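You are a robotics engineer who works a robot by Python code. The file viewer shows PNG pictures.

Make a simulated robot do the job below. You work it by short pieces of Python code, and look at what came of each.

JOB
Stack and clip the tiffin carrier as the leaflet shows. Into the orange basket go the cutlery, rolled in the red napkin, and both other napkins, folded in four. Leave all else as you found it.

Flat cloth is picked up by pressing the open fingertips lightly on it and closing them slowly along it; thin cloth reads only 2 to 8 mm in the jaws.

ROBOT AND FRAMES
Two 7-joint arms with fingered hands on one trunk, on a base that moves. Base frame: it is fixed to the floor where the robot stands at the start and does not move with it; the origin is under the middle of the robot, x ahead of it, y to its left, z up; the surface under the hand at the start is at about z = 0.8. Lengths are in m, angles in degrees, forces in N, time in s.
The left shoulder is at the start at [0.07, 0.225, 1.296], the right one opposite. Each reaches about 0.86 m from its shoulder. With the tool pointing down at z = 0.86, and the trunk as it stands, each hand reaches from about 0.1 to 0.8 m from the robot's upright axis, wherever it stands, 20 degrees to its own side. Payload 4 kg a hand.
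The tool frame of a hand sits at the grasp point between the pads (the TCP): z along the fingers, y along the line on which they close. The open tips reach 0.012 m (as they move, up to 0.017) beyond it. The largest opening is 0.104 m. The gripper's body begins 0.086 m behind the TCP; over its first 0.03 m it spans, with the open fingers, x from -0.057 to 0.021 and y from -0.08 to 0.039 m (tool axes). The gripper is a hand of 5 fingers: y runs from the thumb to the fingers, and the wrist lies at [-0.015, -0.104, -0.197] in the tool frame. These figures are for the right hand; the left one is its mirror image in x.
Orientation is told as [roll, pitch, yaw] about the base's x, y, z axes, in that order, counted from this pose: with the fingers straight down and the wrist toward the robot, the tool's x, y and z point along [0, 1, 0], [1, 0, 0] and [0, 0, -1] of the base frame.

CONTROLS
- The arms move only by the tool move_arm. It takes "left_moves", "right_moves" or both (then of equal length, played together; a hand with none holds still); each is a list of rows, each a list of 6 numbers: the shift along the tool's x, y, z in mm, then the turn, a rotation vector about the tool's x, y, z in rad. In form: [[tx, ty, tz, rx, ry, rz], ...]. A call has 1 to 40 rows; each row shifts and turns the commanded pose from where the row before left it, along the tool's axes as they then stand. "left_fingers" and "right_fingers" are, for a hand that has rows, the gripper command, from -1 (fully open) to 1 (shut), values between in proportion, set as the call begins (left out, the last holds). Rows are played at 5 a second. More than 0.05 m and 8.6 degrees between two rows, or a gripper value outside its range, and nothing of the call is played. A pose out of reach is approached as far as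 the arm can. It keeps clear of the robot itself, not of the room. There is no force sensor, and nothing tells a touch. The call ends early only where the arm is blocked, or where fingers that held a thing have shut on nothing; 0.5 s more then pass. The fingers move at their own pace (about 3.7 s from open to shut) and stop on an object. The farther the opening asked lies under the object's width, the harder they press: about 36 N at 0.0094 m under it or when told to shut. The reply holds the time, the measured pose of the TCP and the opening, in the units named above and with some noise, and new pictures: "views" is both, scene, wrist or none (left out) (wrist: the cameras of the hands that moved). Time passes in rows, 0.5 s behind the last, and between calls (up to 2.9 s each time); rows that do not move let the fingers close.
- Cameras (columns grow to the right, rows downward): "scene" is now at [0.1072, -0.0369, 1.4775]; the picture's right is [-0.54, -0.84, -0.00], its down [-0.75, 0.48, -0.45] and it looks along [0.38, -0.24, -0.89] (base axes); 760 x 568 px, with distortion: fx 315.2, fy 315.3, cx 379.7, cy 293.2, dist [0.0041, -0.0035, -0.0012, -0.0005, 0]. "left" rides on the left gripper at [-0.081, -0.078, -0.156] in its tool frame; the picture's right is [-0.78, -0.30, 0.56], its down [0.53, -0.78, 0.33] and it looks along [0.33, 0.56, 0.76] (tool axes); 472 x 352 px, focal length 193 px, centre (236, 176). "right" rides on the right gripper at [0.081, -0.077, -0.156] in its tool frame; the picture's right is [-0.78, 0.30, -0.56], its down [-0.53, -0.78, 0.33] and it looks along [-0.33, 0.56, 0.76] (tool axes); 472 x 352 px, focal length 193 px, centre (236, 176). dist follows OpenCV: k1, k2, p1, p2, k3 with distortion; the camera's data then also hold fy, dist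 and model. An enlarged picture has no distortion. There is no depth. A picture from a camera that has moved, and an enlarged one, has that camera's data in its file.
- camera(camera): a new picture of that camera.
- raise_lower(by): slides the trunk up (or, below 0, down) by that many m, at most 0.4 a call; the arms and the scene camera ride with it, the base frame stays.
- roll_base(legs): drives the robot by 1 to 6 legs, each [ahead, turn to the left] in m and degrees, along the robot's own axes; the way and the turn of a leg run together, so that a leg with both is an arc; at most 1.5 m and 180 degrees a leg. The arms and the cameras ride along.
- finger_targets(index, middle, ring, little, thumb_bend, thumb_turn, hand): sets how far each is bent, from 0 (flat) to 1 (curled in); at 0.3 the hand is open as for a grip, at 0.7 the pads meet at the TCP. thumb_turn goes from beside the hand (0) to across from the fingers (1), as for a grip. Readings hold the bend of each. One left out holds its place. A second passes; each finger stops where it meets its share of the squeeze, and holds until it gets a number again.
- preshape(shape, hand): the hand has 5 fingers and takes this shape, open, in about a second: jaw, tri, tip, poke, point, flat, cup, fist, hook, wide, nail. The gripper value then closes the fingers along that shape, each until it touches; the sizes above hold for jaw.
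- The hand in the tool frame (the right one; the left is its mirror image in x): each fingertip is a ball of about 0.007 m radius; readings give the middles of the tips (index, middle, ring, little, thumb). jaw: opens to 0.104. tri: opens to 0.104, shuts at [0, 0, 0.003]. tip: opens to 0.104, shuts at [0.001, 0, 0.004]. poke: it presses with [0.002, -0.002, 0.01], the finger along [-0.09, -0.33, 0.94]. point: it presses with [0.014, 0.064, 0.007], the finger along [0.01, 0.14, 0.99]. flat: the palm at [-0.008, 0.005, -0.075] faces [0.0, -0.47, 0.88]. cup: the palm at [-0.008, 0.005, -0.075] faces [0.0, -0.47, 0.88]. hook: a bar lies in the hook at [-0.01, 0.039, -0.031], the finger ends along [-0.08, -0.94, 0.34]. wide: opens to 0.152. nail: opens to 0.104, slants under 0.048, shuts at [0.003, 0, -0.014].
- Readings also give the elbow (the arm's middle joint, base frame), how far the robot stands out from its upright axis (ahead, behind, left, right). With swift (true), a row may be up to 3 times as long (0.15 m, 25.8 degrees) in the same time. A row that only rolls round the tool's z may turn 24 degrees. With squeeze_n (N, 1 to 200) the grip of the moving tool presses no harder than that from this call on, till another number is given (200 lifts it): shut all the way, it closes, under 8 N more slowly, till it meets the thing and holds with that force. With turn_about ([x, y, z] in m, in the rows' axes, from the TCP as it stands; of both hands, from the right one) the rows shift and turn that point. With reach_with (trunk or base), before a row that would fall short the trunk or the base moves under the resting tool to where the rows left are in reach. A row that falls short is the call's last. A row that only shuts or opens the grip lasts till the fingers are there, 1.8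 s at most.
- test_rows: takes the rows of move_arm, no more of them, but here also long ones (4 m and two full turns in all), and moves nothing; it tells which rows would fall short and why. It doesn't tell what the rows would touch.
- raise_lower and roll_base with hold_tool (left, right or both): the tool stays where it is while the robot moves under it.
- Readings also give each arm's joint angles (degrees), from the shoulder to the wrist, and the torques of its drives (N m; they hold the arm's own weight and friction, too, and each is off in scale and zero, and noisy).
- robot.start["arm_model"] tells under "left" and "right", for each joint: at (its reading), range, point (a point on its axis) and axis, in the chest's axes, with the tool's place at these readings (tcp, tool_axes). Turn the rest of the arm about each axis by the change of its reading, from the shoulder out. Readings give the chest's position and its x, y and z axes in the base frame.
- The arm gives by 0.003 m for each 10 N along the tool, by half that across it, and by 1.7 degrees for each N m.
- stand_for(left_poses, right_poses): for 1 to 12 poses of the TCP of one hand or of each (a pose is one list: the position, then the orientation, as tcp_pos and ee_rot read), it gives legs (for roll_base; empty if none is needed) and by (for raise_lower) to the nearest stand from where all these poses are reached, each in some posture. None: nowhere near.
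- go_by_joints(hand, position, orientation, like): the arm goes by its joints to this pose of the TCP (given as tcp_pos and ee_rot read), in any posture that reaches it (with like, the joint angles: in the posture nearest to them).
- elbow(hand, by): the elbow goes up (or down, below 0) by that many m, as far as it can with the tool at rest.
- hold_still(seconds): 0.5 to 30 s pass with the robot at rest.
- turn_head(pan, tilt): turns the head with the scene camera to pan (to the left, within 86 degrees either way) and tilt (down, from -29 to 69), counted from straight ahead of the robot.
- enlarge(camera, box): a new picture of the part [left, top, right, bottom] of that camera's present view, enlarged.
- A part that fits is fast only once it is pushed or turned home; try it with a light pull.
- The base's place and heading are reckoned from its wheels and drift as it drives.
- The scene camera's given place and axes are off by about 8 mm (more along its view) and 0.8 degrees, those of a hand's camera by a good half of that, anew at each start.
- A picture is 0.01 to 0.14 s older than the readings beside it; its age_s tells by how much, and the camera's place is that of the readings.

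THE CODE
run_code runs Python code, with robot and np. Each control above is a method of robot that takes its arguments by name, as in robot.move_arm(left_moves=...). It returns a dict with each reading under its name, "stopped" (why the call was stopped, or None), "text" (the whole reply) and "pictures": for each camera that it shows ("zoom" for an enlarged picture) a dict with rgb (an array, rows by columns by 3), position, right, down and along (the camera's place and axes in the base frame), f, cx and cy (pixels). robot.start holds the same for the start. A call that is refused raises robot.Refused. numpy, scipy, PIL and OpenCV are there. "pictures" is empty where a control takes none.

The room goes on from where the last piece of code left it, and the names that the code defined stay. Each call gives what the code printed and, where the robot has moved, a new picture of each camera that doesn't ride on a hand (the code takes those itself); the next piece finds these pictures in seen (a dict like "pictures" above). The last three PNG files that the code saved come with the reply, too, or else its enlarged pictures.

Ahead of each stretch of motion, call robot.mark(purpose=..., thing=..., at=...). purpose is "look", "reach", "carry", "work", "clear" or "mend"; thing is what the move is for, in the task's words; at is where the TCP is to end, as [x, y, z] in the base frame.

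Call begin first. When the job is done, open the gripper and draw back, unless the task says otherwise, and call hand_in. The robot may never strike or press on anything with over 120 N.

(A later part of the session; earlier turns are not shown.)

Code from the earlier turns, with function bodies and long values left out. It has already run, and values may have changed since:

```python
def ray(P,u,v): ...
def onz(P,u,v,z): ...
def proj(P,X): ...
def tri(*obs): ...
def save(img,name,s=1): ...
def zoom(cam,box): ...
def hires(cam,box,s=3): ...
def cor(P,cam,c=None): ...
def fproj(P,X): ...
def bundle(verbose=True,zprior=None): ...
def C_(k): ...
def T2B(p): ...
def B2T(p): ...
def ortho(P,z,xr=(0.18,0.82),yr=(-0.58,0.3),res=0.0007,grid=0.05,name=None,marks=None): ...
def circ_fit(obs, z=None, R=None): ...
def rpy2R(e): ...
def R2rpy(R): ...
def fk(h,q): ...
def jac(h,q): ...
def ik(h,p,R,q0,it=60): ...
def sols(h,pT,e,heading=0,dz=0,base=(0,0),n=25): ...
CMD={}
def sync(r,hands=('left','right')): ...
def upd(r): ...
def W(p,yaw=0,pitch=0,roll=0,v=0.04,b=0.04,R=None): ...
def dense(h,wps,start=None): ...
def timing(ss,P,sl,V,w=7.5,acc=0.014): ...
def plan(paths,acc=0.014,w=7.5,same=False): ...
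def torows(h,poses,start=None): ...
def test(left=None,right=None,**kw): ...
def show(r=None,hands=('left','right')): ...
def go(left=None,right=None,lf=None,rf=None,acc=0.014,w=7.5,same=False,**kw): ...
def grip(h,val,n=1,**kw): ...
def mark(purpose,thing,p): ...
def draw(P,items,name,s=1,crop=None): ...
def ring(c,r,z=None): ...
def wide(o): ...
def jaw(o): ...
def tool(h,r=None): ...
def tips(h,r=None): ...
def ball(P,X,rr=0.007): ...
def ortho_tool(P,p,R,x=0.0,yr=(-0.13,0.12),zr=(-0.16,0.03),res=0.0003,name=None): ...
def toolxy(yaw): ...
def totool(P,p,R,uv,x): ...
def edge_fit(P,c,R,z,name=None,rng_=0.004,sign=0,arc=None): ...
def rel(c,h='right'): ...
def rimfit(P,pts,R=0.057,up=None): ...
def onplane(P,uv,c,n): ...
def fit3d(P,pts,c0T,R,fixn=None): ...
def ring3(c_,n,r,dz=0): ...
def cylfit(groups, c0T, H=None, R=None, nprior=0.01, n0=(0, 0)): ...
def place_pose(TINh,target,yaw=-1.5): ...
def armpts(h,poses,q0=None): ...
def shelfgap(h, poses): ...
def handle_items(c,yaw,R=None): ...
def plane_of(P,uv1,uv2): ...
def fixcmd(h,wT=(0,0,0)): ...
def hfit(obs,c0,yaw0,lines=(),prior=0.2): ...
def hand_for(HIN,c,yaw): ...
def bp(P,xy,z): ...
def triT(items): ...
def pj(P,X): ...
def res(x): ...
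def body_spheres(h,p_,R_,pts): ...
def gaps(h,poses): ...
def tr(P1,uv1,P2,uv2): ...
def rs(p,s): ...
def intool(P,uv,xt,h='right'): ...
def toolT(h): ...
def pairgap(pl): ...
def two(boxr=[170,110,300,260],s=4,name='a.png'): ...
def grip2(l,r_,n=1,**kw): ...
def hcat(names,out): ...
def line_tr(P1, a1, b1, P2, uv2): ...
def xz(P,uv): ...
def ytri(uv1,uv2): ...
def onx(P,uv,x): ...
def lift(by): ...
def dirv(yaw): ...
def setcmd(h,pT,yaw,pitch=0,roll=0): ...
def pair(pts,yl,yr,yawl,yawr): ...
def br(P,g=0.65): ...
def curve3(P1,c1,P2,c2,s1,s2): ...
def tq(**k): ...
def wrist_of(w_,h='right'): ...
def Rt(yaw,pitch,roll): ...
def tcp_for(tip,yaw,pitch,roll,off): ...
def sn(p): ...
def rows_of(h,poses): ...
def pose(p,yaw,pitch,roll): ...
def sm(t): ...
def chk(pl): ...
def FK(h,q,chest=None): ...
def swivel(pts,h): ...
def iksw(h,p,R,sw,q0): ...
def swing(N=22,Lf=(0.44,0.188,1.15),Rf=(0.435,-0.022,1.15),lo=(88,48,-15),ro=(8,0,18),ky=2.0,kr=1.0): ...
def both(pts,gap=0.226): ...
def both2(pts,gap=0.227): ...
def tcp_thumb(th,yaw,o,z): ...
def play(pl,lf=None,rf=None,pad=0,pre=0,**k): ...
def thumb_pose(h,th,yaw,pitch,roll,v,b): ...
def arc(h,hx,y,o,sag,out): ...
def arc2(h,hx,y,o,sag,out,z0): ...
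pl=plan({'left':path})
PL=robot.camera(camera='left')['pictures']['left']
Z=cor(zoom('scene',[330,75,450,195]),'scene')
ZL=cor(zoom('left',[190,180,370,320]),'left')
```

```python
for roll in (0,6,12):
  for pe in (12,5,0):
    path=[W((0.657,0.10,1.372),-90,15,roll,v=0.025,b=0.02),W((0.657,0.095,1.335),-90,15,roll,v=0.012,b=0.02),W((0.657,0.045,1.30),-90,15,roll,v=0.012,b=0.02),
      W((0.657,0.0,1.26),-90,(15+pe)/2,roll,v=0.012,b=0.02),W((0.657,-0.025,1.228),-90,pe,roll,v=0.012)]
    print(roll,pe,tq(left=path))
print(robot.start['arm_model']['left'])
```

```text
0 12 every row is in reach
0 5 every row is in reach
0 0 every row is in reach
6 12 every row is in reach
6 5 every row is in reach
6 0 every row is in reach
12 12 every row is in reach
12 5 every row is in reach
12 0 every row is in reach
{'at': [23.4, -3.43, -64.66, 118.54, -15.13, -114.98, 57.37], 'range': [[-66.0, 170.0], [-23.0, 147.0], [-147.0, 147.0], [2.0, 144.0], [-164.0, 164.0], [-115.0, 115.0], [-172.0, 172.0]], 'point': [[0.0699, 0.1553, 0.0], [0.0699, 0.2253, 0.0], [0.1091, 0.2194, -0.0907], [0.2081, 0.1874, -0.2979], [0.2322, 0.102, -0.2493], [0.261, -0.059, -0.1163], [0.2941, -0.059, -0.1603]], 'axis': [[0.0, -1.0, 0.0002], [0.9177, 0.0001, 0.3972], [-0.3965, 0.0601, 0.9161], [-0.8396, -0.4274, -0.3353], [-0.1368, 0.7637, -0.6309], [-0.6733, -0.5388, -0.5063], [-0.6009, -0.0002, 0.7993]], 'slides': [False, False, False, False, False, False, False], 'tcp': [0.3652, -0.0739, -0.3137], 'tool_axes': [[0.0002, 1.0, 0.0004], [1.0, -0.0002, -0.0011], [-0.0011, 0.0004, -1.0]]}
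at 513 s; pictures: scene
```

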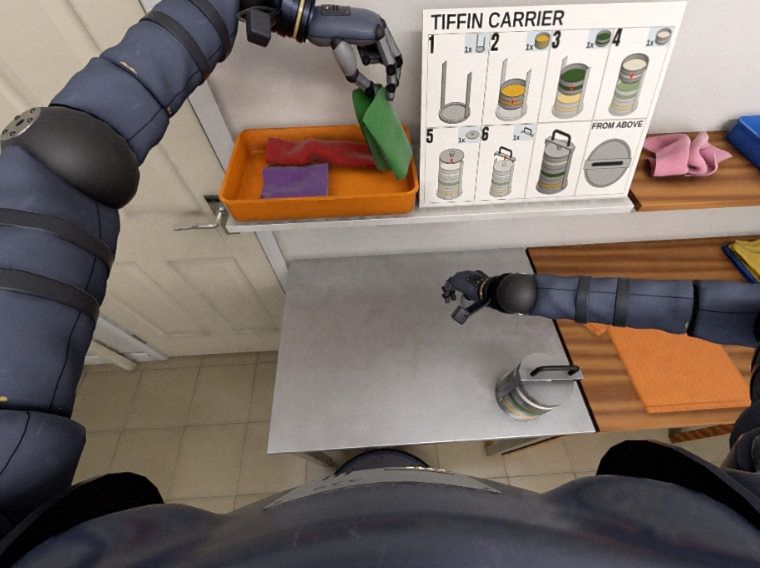

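```python
mark('carry','green napkin',(0.657,-0.025,1.228))
pl=plan({'left':[W((0.657,0.075,1.368),-90,18,0,v=0.018)]},w=5); print(len(pl['left'])); chk(pl)
r=play(pl)
Z=cor(zoom('scene',[270,80,420,220]),'scene'); save(br(Z,0.7),'a.png',1)
ZL=cor(zoom('left',[170,140,400,320]),'left'); save(br(ZL,0.6),'b.png',2)
```

```text
10
left max step 13.4 4.9 {'carrier': (0.575, 'knuckle'), 'shelf': (0.117, 'knuckle'), 'wall': (0.09, 'knuckle'), 'table': (0.588, 'knuckle')}
['every row is in reach']
left T [0.6565 0.0765 1.3671] rpy [  0.1  17.6 -89.6] err mm [-0.5  1.5 -0.9] w 0.0075 q [104.2, 6.1, -93.3, 32.7, 116.2, -91.5, -60.4] elb [0.39 0.24 1.52]
t 515.5 chest z 1.4447 stopped None
at 516 s; pictures: scene, a.png, b.png
```

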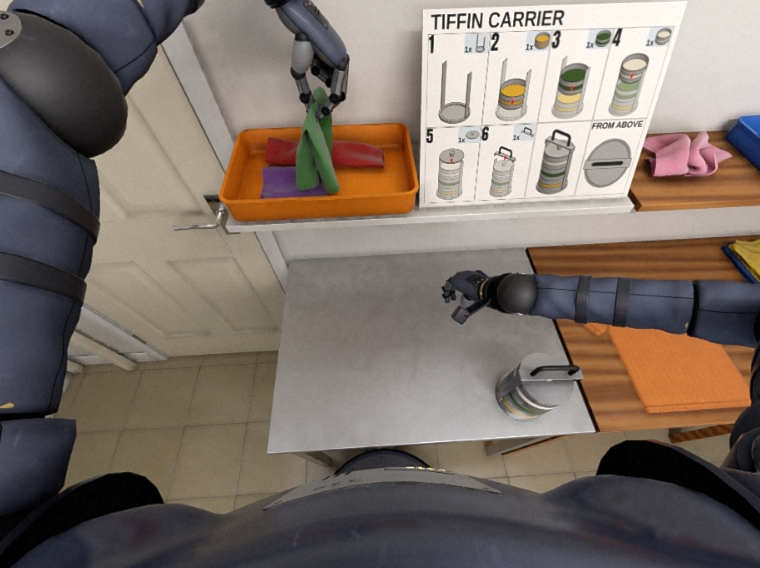

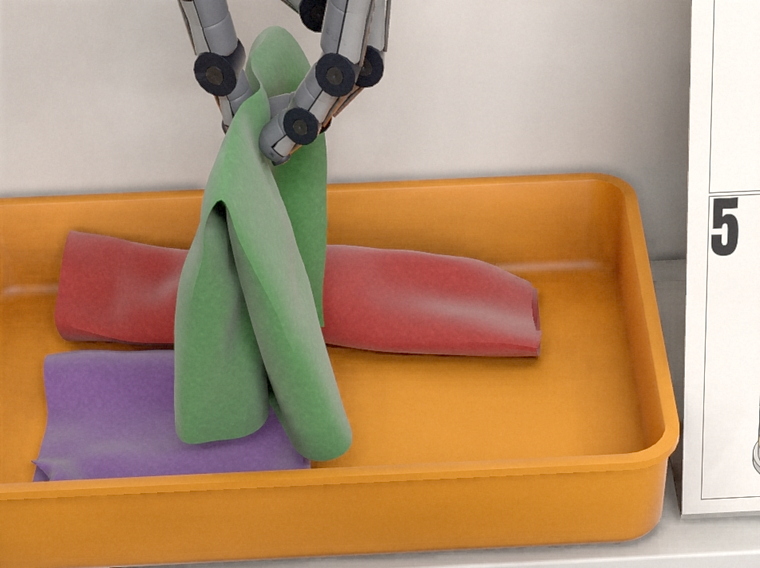

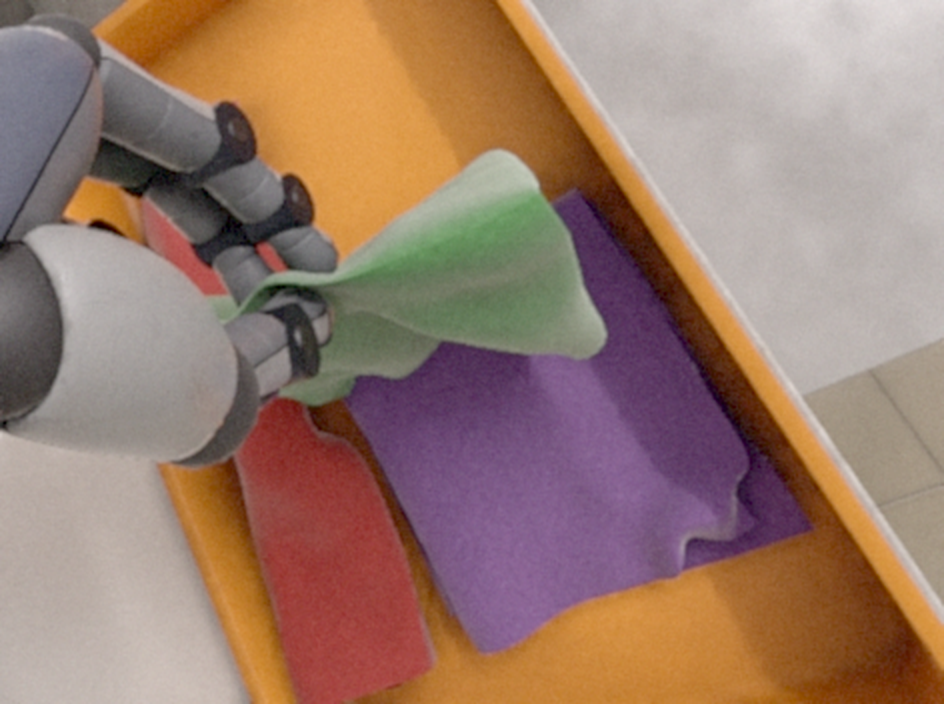

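```python
pl=plan({'left':[W((0.657,0.105,1.345),-90,18,0,v=0.012,b=0.012),W((0.657,0.075,1.330),-90,18,0,v=0.01,b=0.02),W((0.657,0.035,1.305),-90,17,0,v=0.01)]},w=5); print(len(pl['left'])); chk(pl)
r=play(pl)
Z=cor(zoom('scene',[270,100,420,220]),'scene'); save(br(Z,0.7),'a.png',1)
ZL=cor(zoom('left',[170,140,420,330]),'left'); save(br(ZL,0.6),'b.png',2)
```

```text
12
left max step 11.4 0.2 {'carrier': (0.526, 'knuckle'), 'shelf': (0.055, 'knuckle'), 'wall': (0.093, 'knuckle'), 'table': (0.526, 'knuckle')}
['every row is in reach']
left T [0.6571 0.0366 1.304 ] rpy [  0.   17.1 -90.1] err mm [ 0.1  1.6 -1. ] w 0.0075 q [98.8, 3.4, -94.5, 34.4, 115.3, -84.6, -58.8] elb [0.4  0.22 1.49]
t 518.9 chest z 1.4448 stopped None
at 519 s; pictures: scene, a.png, b.png
```

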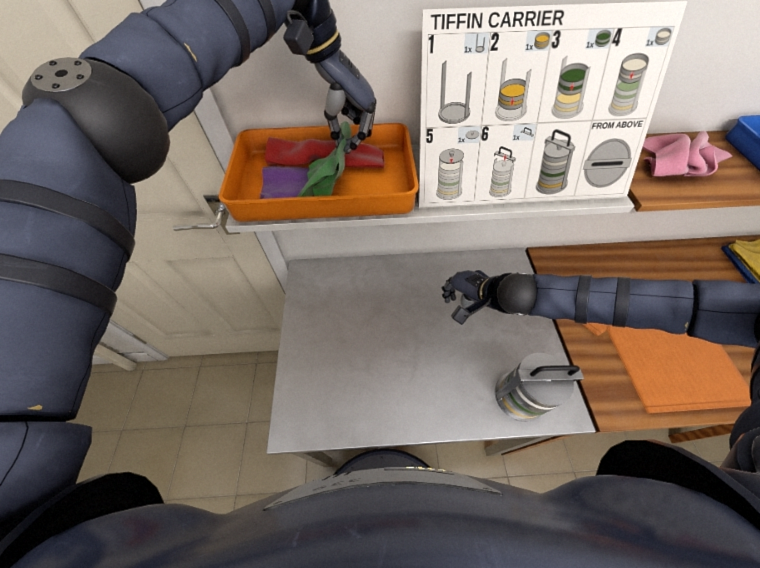

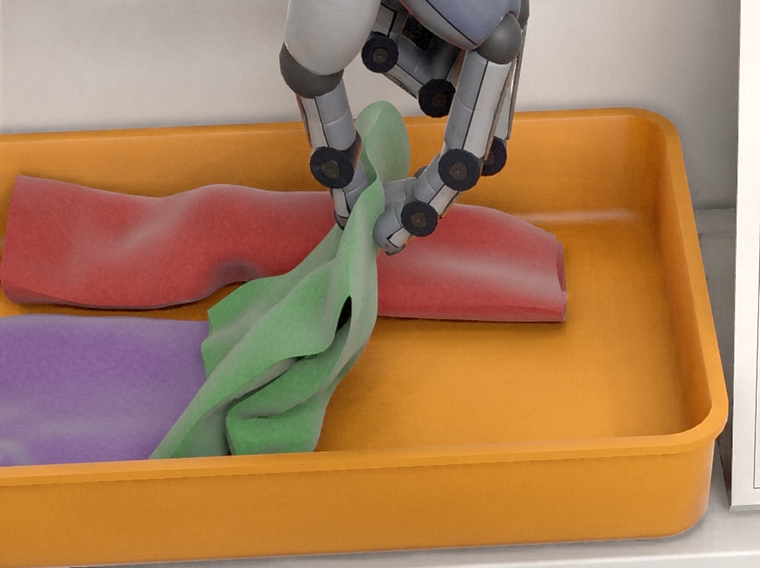

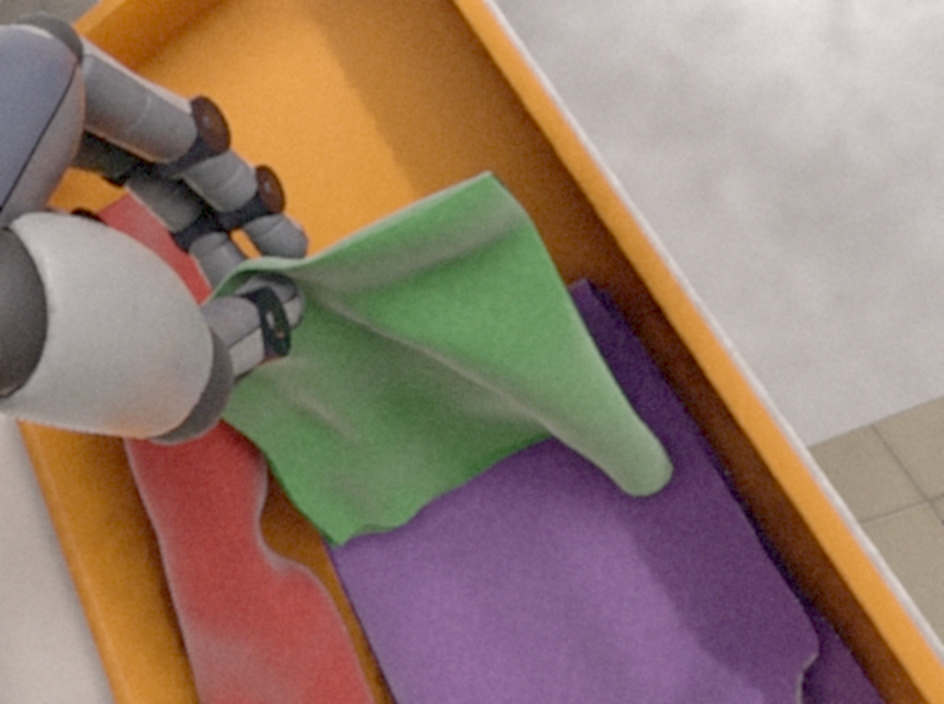

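```python
Z=cor(zoom('scene',[292,150,358,205]),'scene'); save(br(Z,0.6),'a.png',1)
ZL=cor(zoom('left',[260,170,370,290]),'left'); save(br(ZL,0.6),'b.png',2)
PL=cor(robot.camera(camera='left')['pictures']['left'],'left')
ortho(PL,1.213,xr=(0.55,0.82),yr=(-0.12,0.28),res=0.0005,name='c.png')
```

```text
at 519 s; pictures: a.png, b.png, c.png
```

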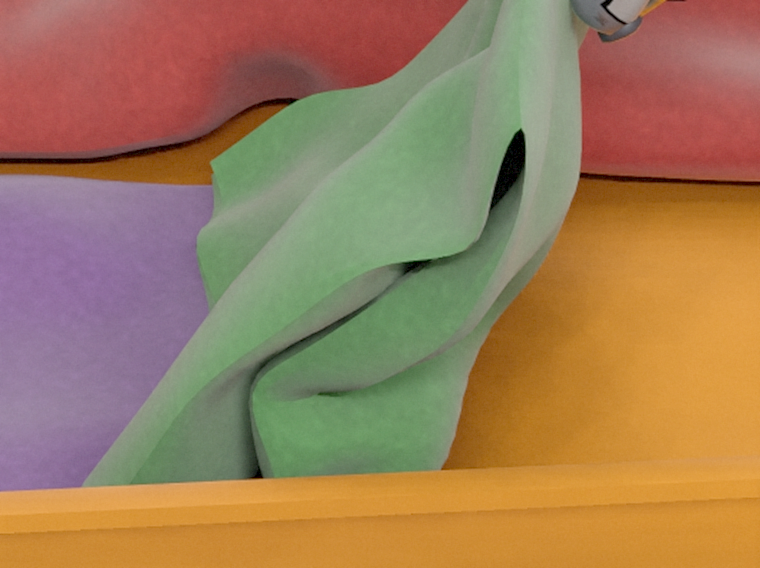

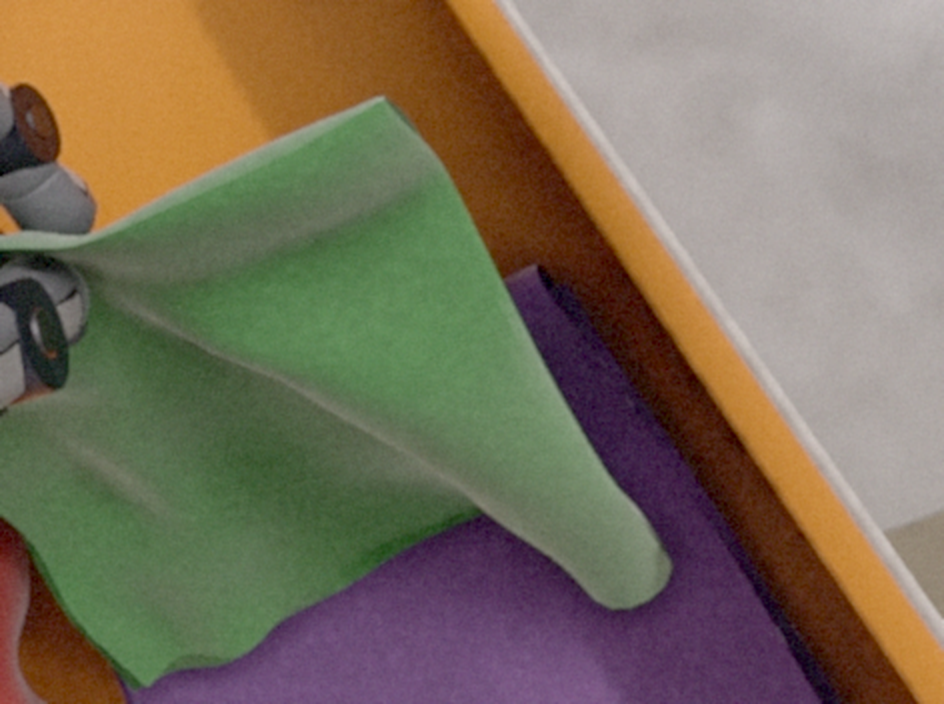

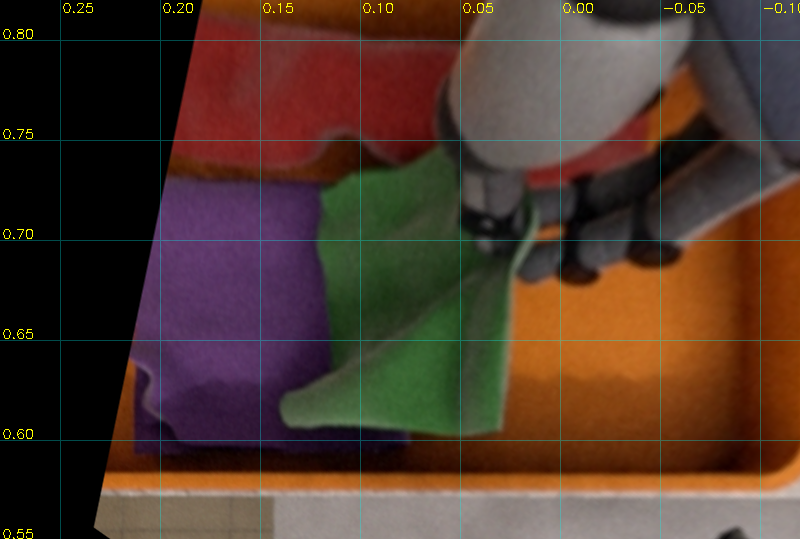

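```python
pl=plan({'left':[W((0.657,-0.005,1.293),-90,13,0,v=0.008,b=0.015),W((0.657,-0.028,1.268),-90,6,0,v=0.008)]},w=4); print(len(pl['left'])); chk(pl)
r=play(pl)
Z=cor(zoom('scene',[295,115,425,215]),'scene'); save(br(Z,0.7),'a.png',1)
ZL=cor(zoom('left',[170,130,420,330]),'left'); save(br(ZL,0.6),'b.png',2)
PL=cor(robot.camera(camera='left')['pictures']['left'],'left')
ortho(PL,1.213,xr=(0.55,0.82),yr=(-0.12,0.28),res=0.0005,name='c.png')
```

```text
10
left max step 8.0 1.7 {'carrier': (0.481, 'knuckle'), 'shelf': (0.026, 'knuckle'), 'wall': (0.093, 'knuckle'), 'table': (0.497, 'knuckle')}
['every row is in reach']
left T [ 0.6572 -0.0268  1.2673] rpy [  0.1   5.8 -89.8] err mm [ 0.2  1.2 -0.7] w 0.0075 q [93.5, 1.3, -92.0, 34.2, 120.1, -74.9, -59.7] elb [0.4  0.21 1.46]
t 521.3 chest z 1.4437 stopped None
at 521 s; pictures: scene, a.png, b.png, c.png
```

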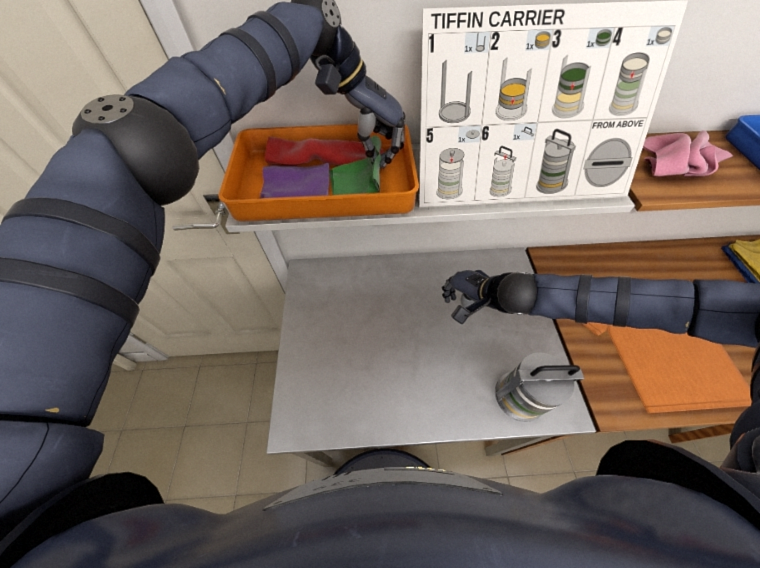

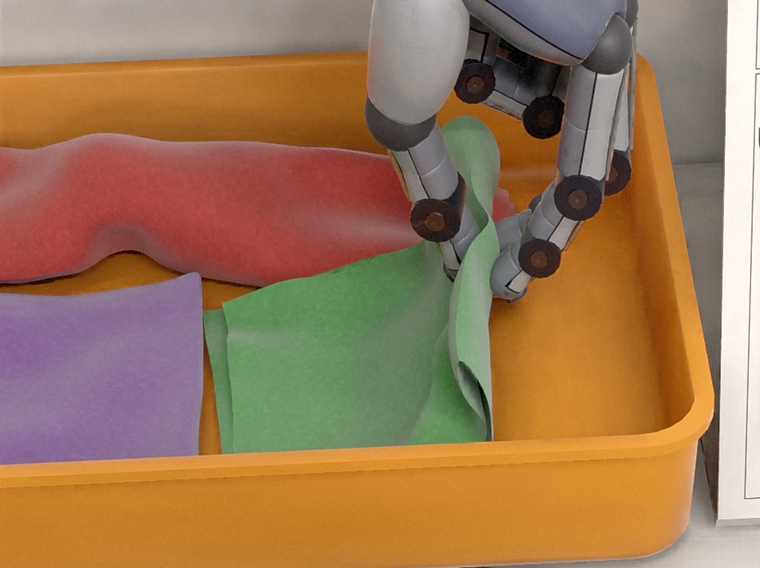

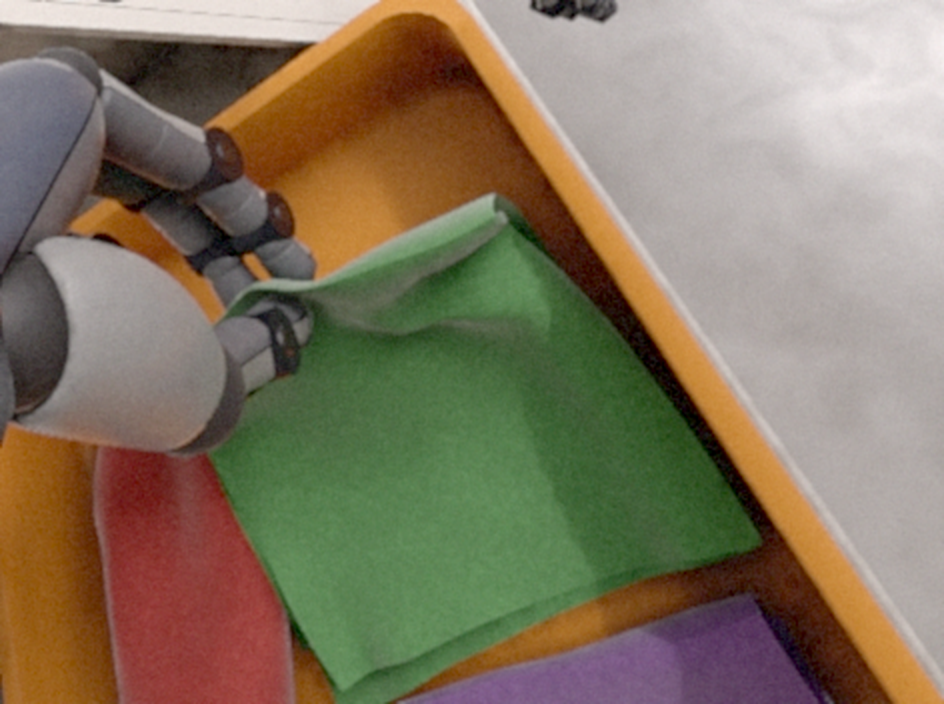

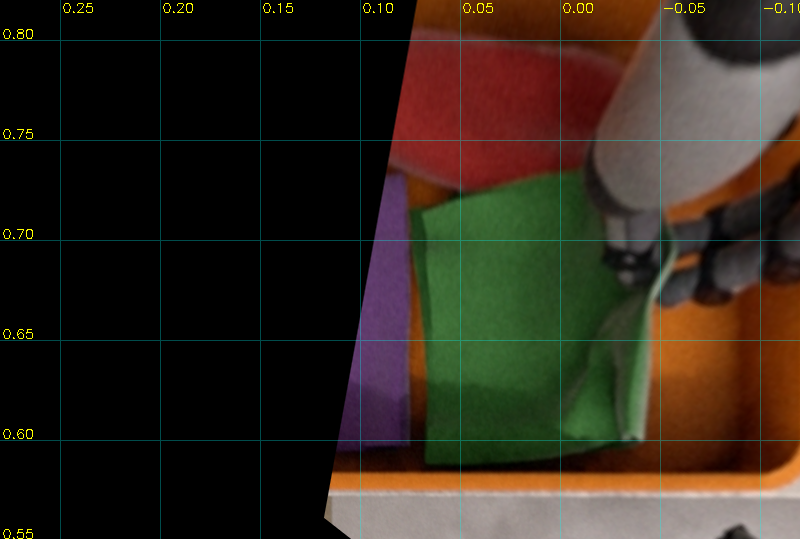

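```python
pl=plan({'left':[W((0.657,-0.039,1.249),-90,-6,0,v=0.007,b=0.008),W((0.657,-0.045,1.230),-90,-14,0,v=0.006)]},w=3.5); print(len(pl['left'])); chk(pl)
r=play(pl)
Z=cor(zoom('scene',[310,125,425,215]),'scene'); save(br(Z,0.7),'a.png',1)
ZL=cor(zoom('left',[170,130,420,330]),'left'); save(br(ZL,0.6),'b.png',2)
```

```text
8
left max step 5.8 3.2 {'carrier': (0.467, 'knuckle'), 'shelf': (-0.011, 'thumb'), 'wall': (0.093, 'knuckle'), 'table': (0.459, 'thumb')}
['every row is in reach']
left T [ 0.6576 -0.0437  1.2295] rpy [ -0.1 -14.3 -89.7] err mm [ 0.6  1.3 -0.5] w 0.0077 q [82.3, 8.6, -81.1, 40.6, 126.1, -65.0, -69.2] elb [0.4  0.25 1.4 ]
t 523.4 chest z 1.4437 stopped None
at 523 s; pictures: scene, a.png, b.png
```

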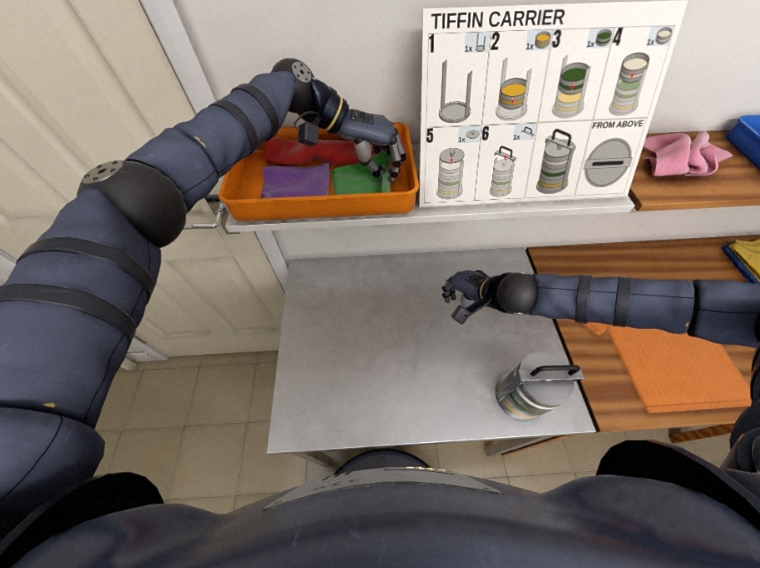

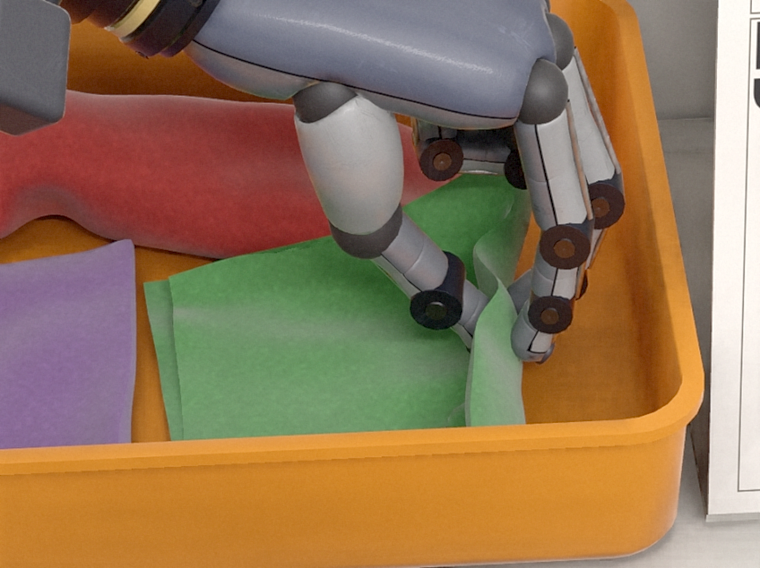

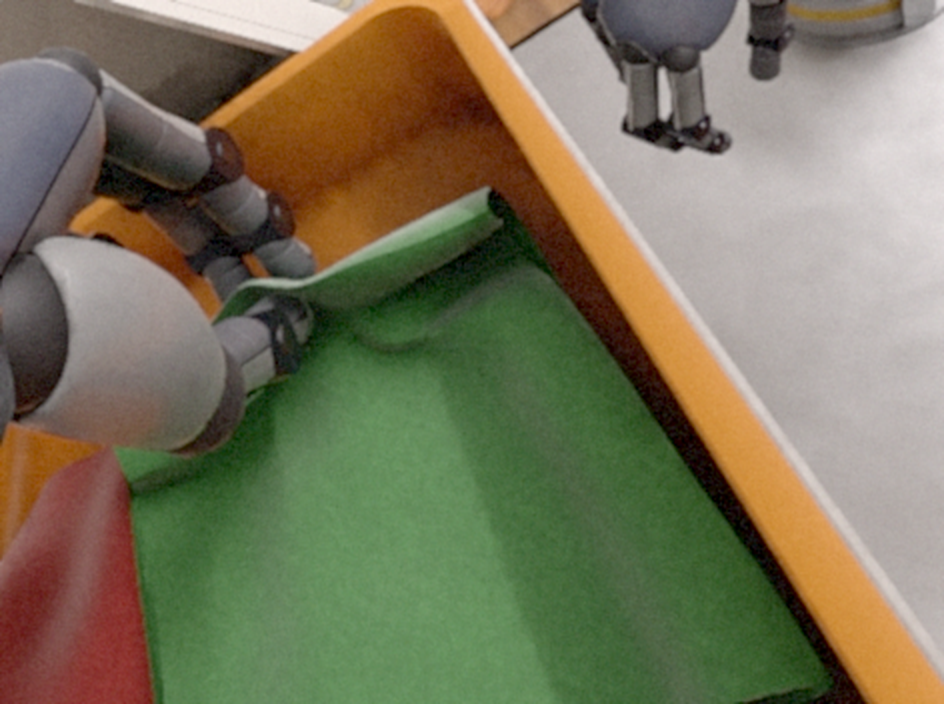

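```python
mark('clear','green napkin',(0.657,-0.035,1.272))
pl=plan({'left':[W((0.657,-0.044,1.25),-90,-15,0,v=0.008,b=0.01),W((0.657,-0.035,1.272),-90,-16,0,v=0.01)]},w=3.5); print(len(pl['left']))
r=play(pl,lf=jaw(0.03),pre=4)
Z=cor(zoom('scene',[310,125,425,215]),'scene'); save(br(Z,0.7),'a.png',1)
ZL=cor(zoom('left',[170,130,420,330]),'left'); save(br(ZL,0.6),'b.png',2)
PL=cor(robot.camera(camera='left')['pictures']['left'],'left')
ortho(PL,1.213,xr=(0.55,0.82),yr=(-0.12,0.28),res=0.0005,name='c.png')
```

```text
6
left T [ 0.6566 -0.0342  1.2711] rpy [  0.1 -16.3 -89.8] err mm [-0.4  0.8 -0.9] w 0.029 q [85.3, 11.8, -80.8, 44.3, 128.6, -66.0, -67.2] elb [0.4  0.27 1.42]
t 526.9 chest z 1.4446 stopped None
at 527 s; pictures: scene, a.png, b.png, c.png
```

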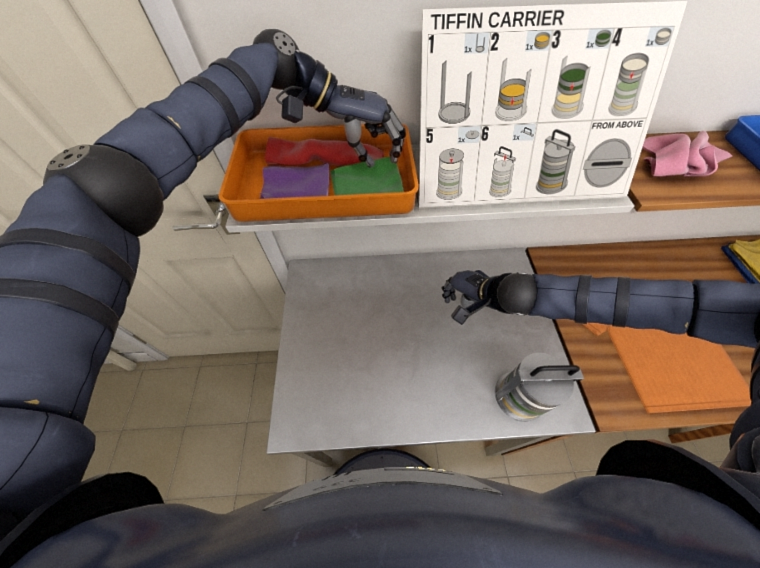

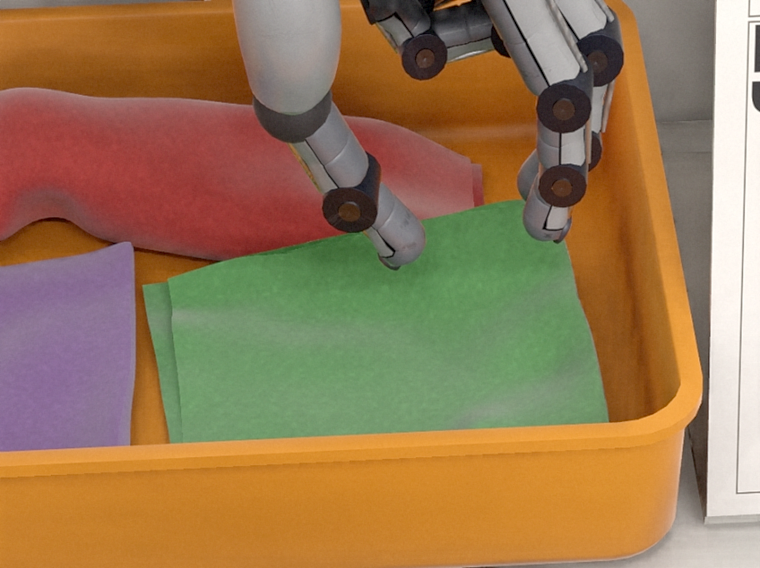

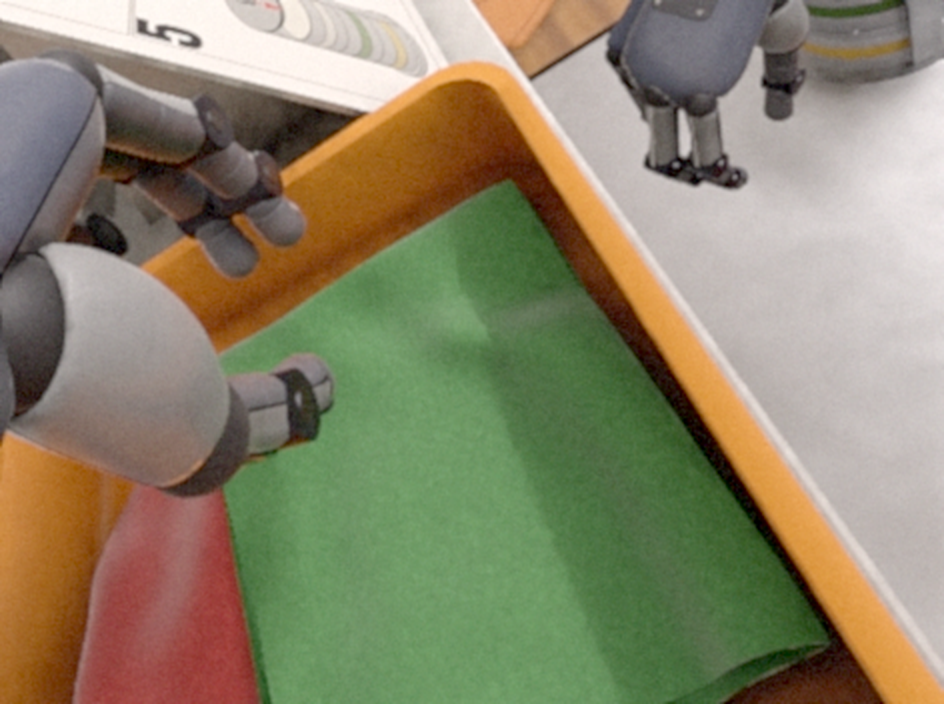

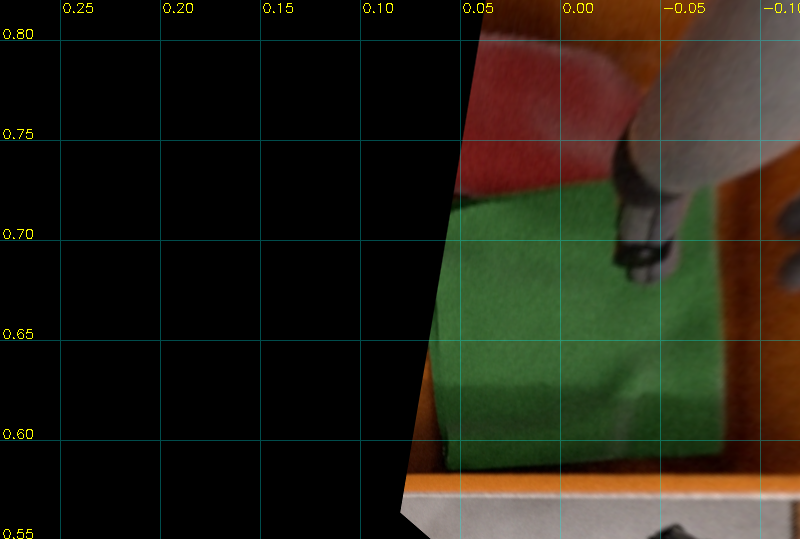

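```python
mark('clear','green napkin',(0.635,0.14,1.305))
pl=plan({'left':[W((0.655,-0.015,1.30),-90,-14,0,v=0.02,b=0.02),W((0.635,0.14,1.305),-90,3,0,v=0.03)]},w=6); print(len(pl['left'])); chk(pl)
r=play(pl)
Z=cor(zoom('scene',[245,150,335,215]),'scene'); save(br(Z,0.7),'a.png',1)
PL=cor(robot.camera(camera='left')['pictures']['left'],'left')
def proj(P,pT):
    d=T2B(np.array(pT))-P['position']; z=d@P['along']; return np.array([P['cx']+P['f']*(d@P['right'])/z,P['cy']+P['f']*(d@P['down'])/z])
u,v=proj(PL,(0.62,0.195,1.213)); print(u,v)
ZL=cor(zoom('left',[u-50,v-38,u+50,v+38]),'left'); save(br(ZL,0.55),'b.png',2)
ortho(PL,1.213,xr=(0.55,0.82),yr=(-0.12,0.28),res=0.0005,name='c.png')
```

```text
9
left max step 29.2 3.2 {'carrier': (0.501, 'knuckle'), 'shelf': (0.034, 'thumb'), 'wall': (0.093, 'knuckle'), 'table': (0.505, 'thumb')}
['every row is in reach']
left T [0.6341 0.1419 1.3039] rpy [  0.1   2.7 -89.7] err mm [-0.9  1.9 -1.1] w 0.029 q [95.5, 29.3, -88.8, 57.5, 122.0, -79.1, -62.4] elb [0.37 0.37 1.47]
t 528.9 chest z 1.4443 stopped None
306.29363953139006 260.8491629594102
at 529 s; pictures: scene, a.png, b.png, c.png
```

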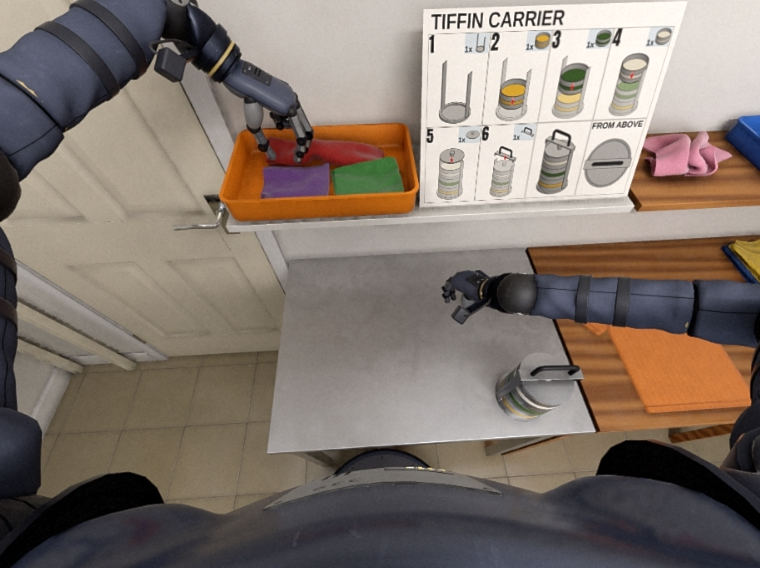

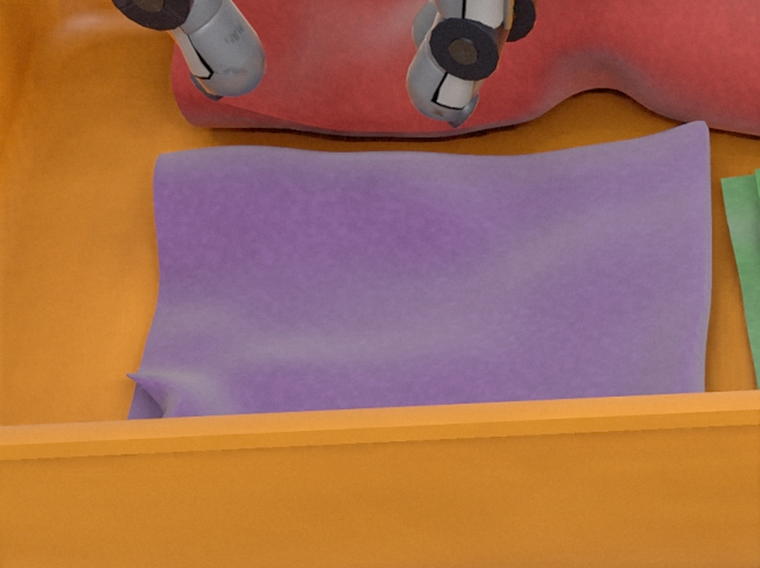

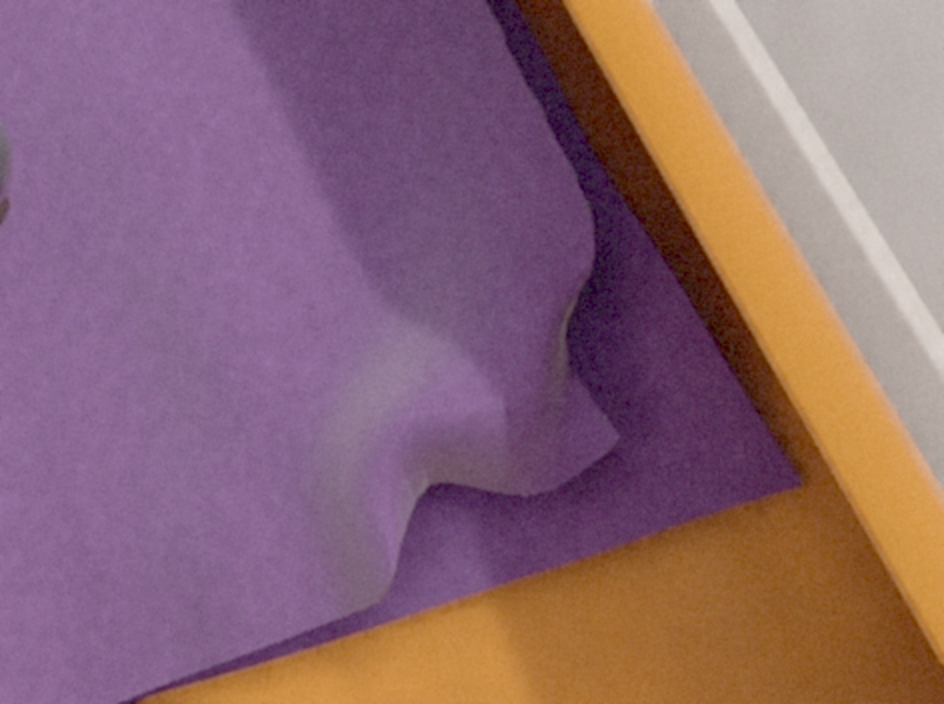

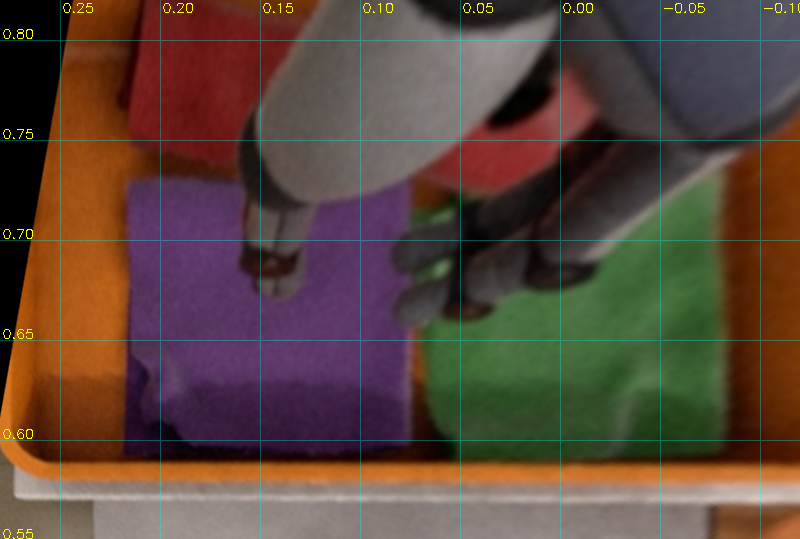

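```python
mark('clear','napkins',(0.41,0.22,1.12))
pl=plan({'left':[W((0.45,0.18,1.31),-85,0,0,v=0.04,b=0.05),W((0.41,0.22,1.12),-70,0,0,v=0.04)]},w=6); print(len(pl['left']))
pl['right']=[CMD['right']]*len(pl['left'])
chk(pl)
```

```text
12
left max step 40.6 3.5 {'carrier': (0.506, 'knuckle'), 'shelf': (0.065, 'knuckle'), 'wall': (0.122, 'knuckle'), 'table': (0.353, 'knuckle')}
right max step 0.0 0.0 {'carrier': (0.128, 'hand'), 'shelf': (0.086, 'hand'), 'wall': (0.268, 'knuckle'), 'table': (0.223, 'knuckle')}
(np.float64(0.3), 'knuckle', 'cam', 9)
['every row is in reach']
at 529 s; pictures: scene
```

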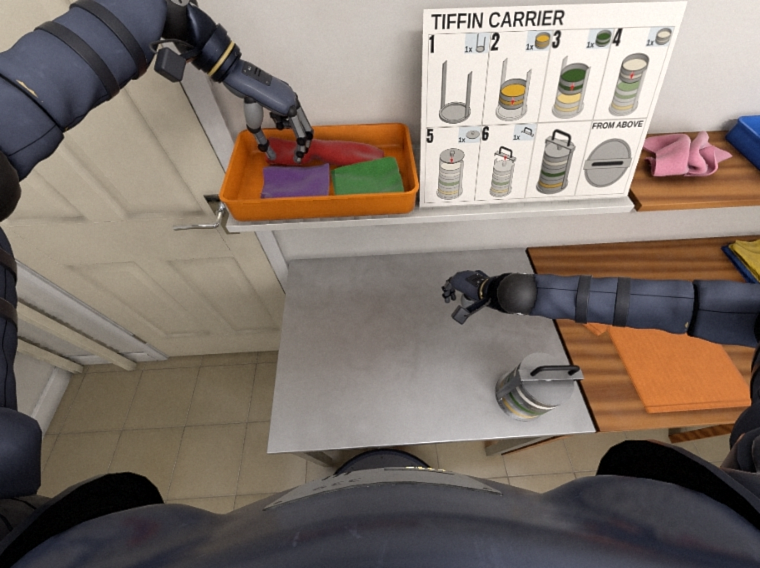

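```python
r=play(pl,lf=-1,rf=-1,pad=1)
Z=zoom('scene',[205,95,435,245]); save(br(Z,0.8),'a.png',1)
Z2=zoom('scene',[470,335,610,440]); save(br(Z2,0.8),'b.png',1)
Z3=zoom('scene',[410,0,700,215]); save(br(Z3,1.0),'c.png',1)
```

```text
left T [0.4093 0.22   1.1179] rpy [  0.   -0.3 -70. ] err mm [-0.7 -0.  -2.1] w 0.0985 q [78.6, 73.3, -102.6, 119.8, 94.9, -37.7, -32.6] elb [0.18 0.53 1.42]
right T [ 0.4802 -0.1987  0.9901] rpy [-0.2 -0.1 21.9] err mm [0.2 1.3 0.1] w 0.0965 q [57.6, 54.6, -98.4, 107.5, 22.2, -40.1, 63.0] elb [ 0.24 -0.48  1.33]
t 531.7 chest z 1.4449 stopped None
at 534 s; pictures: scene, a.png, b.png, c.png
```

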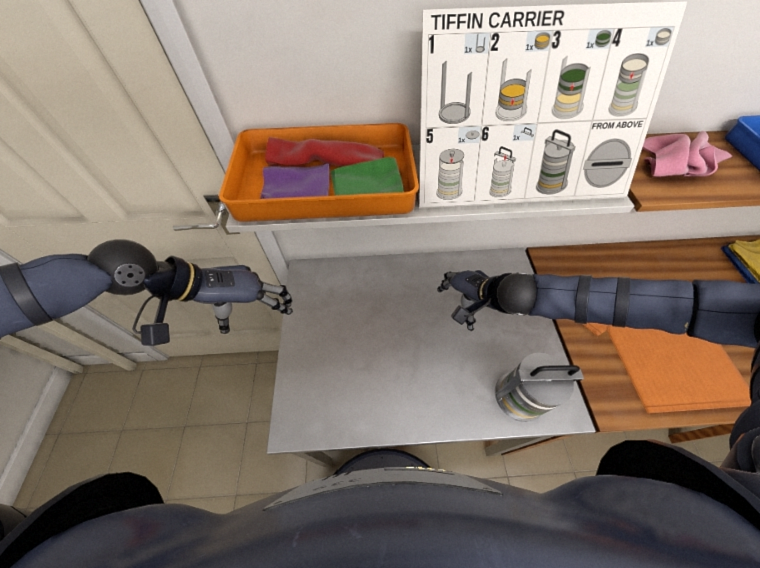

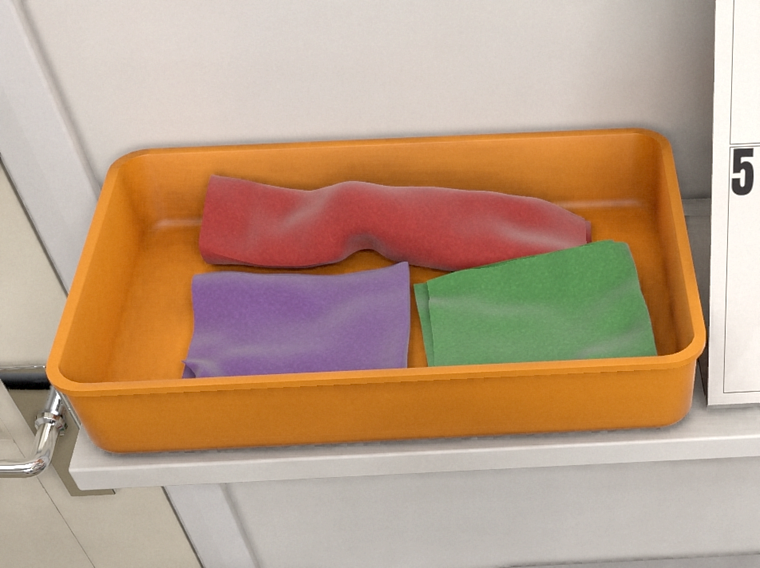

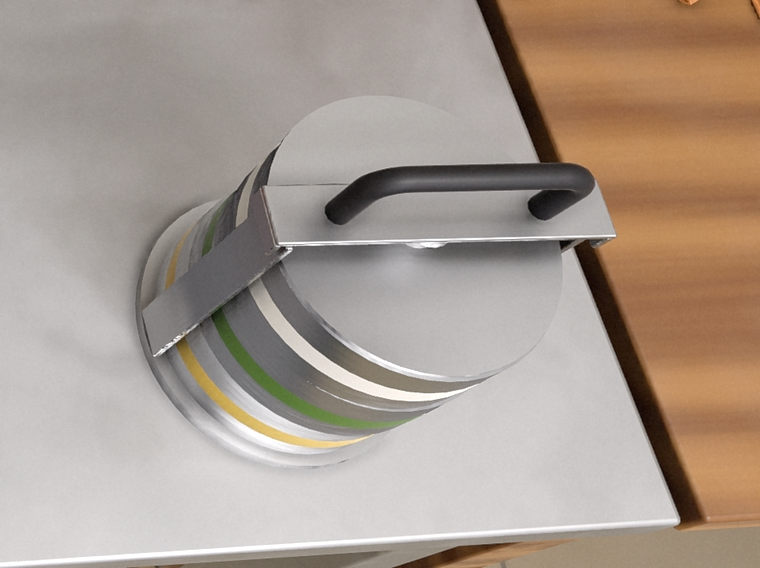

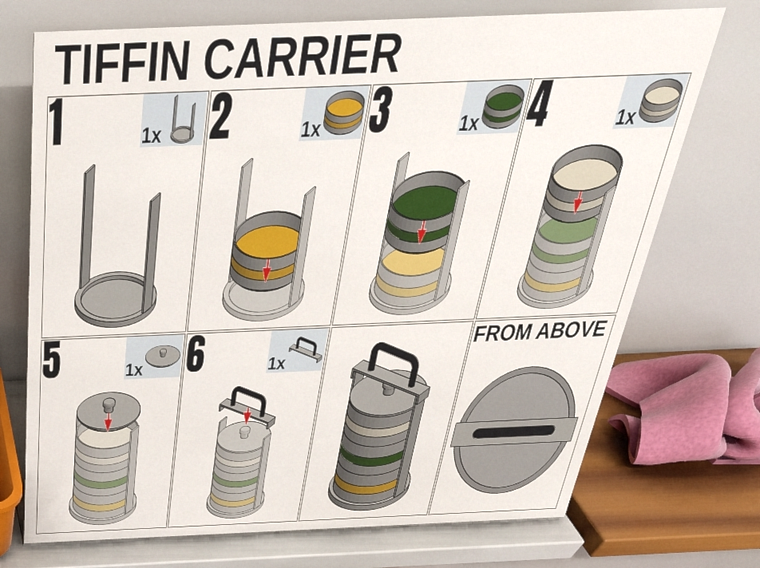

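Request:
hand_in()

```text
Handed in.
```

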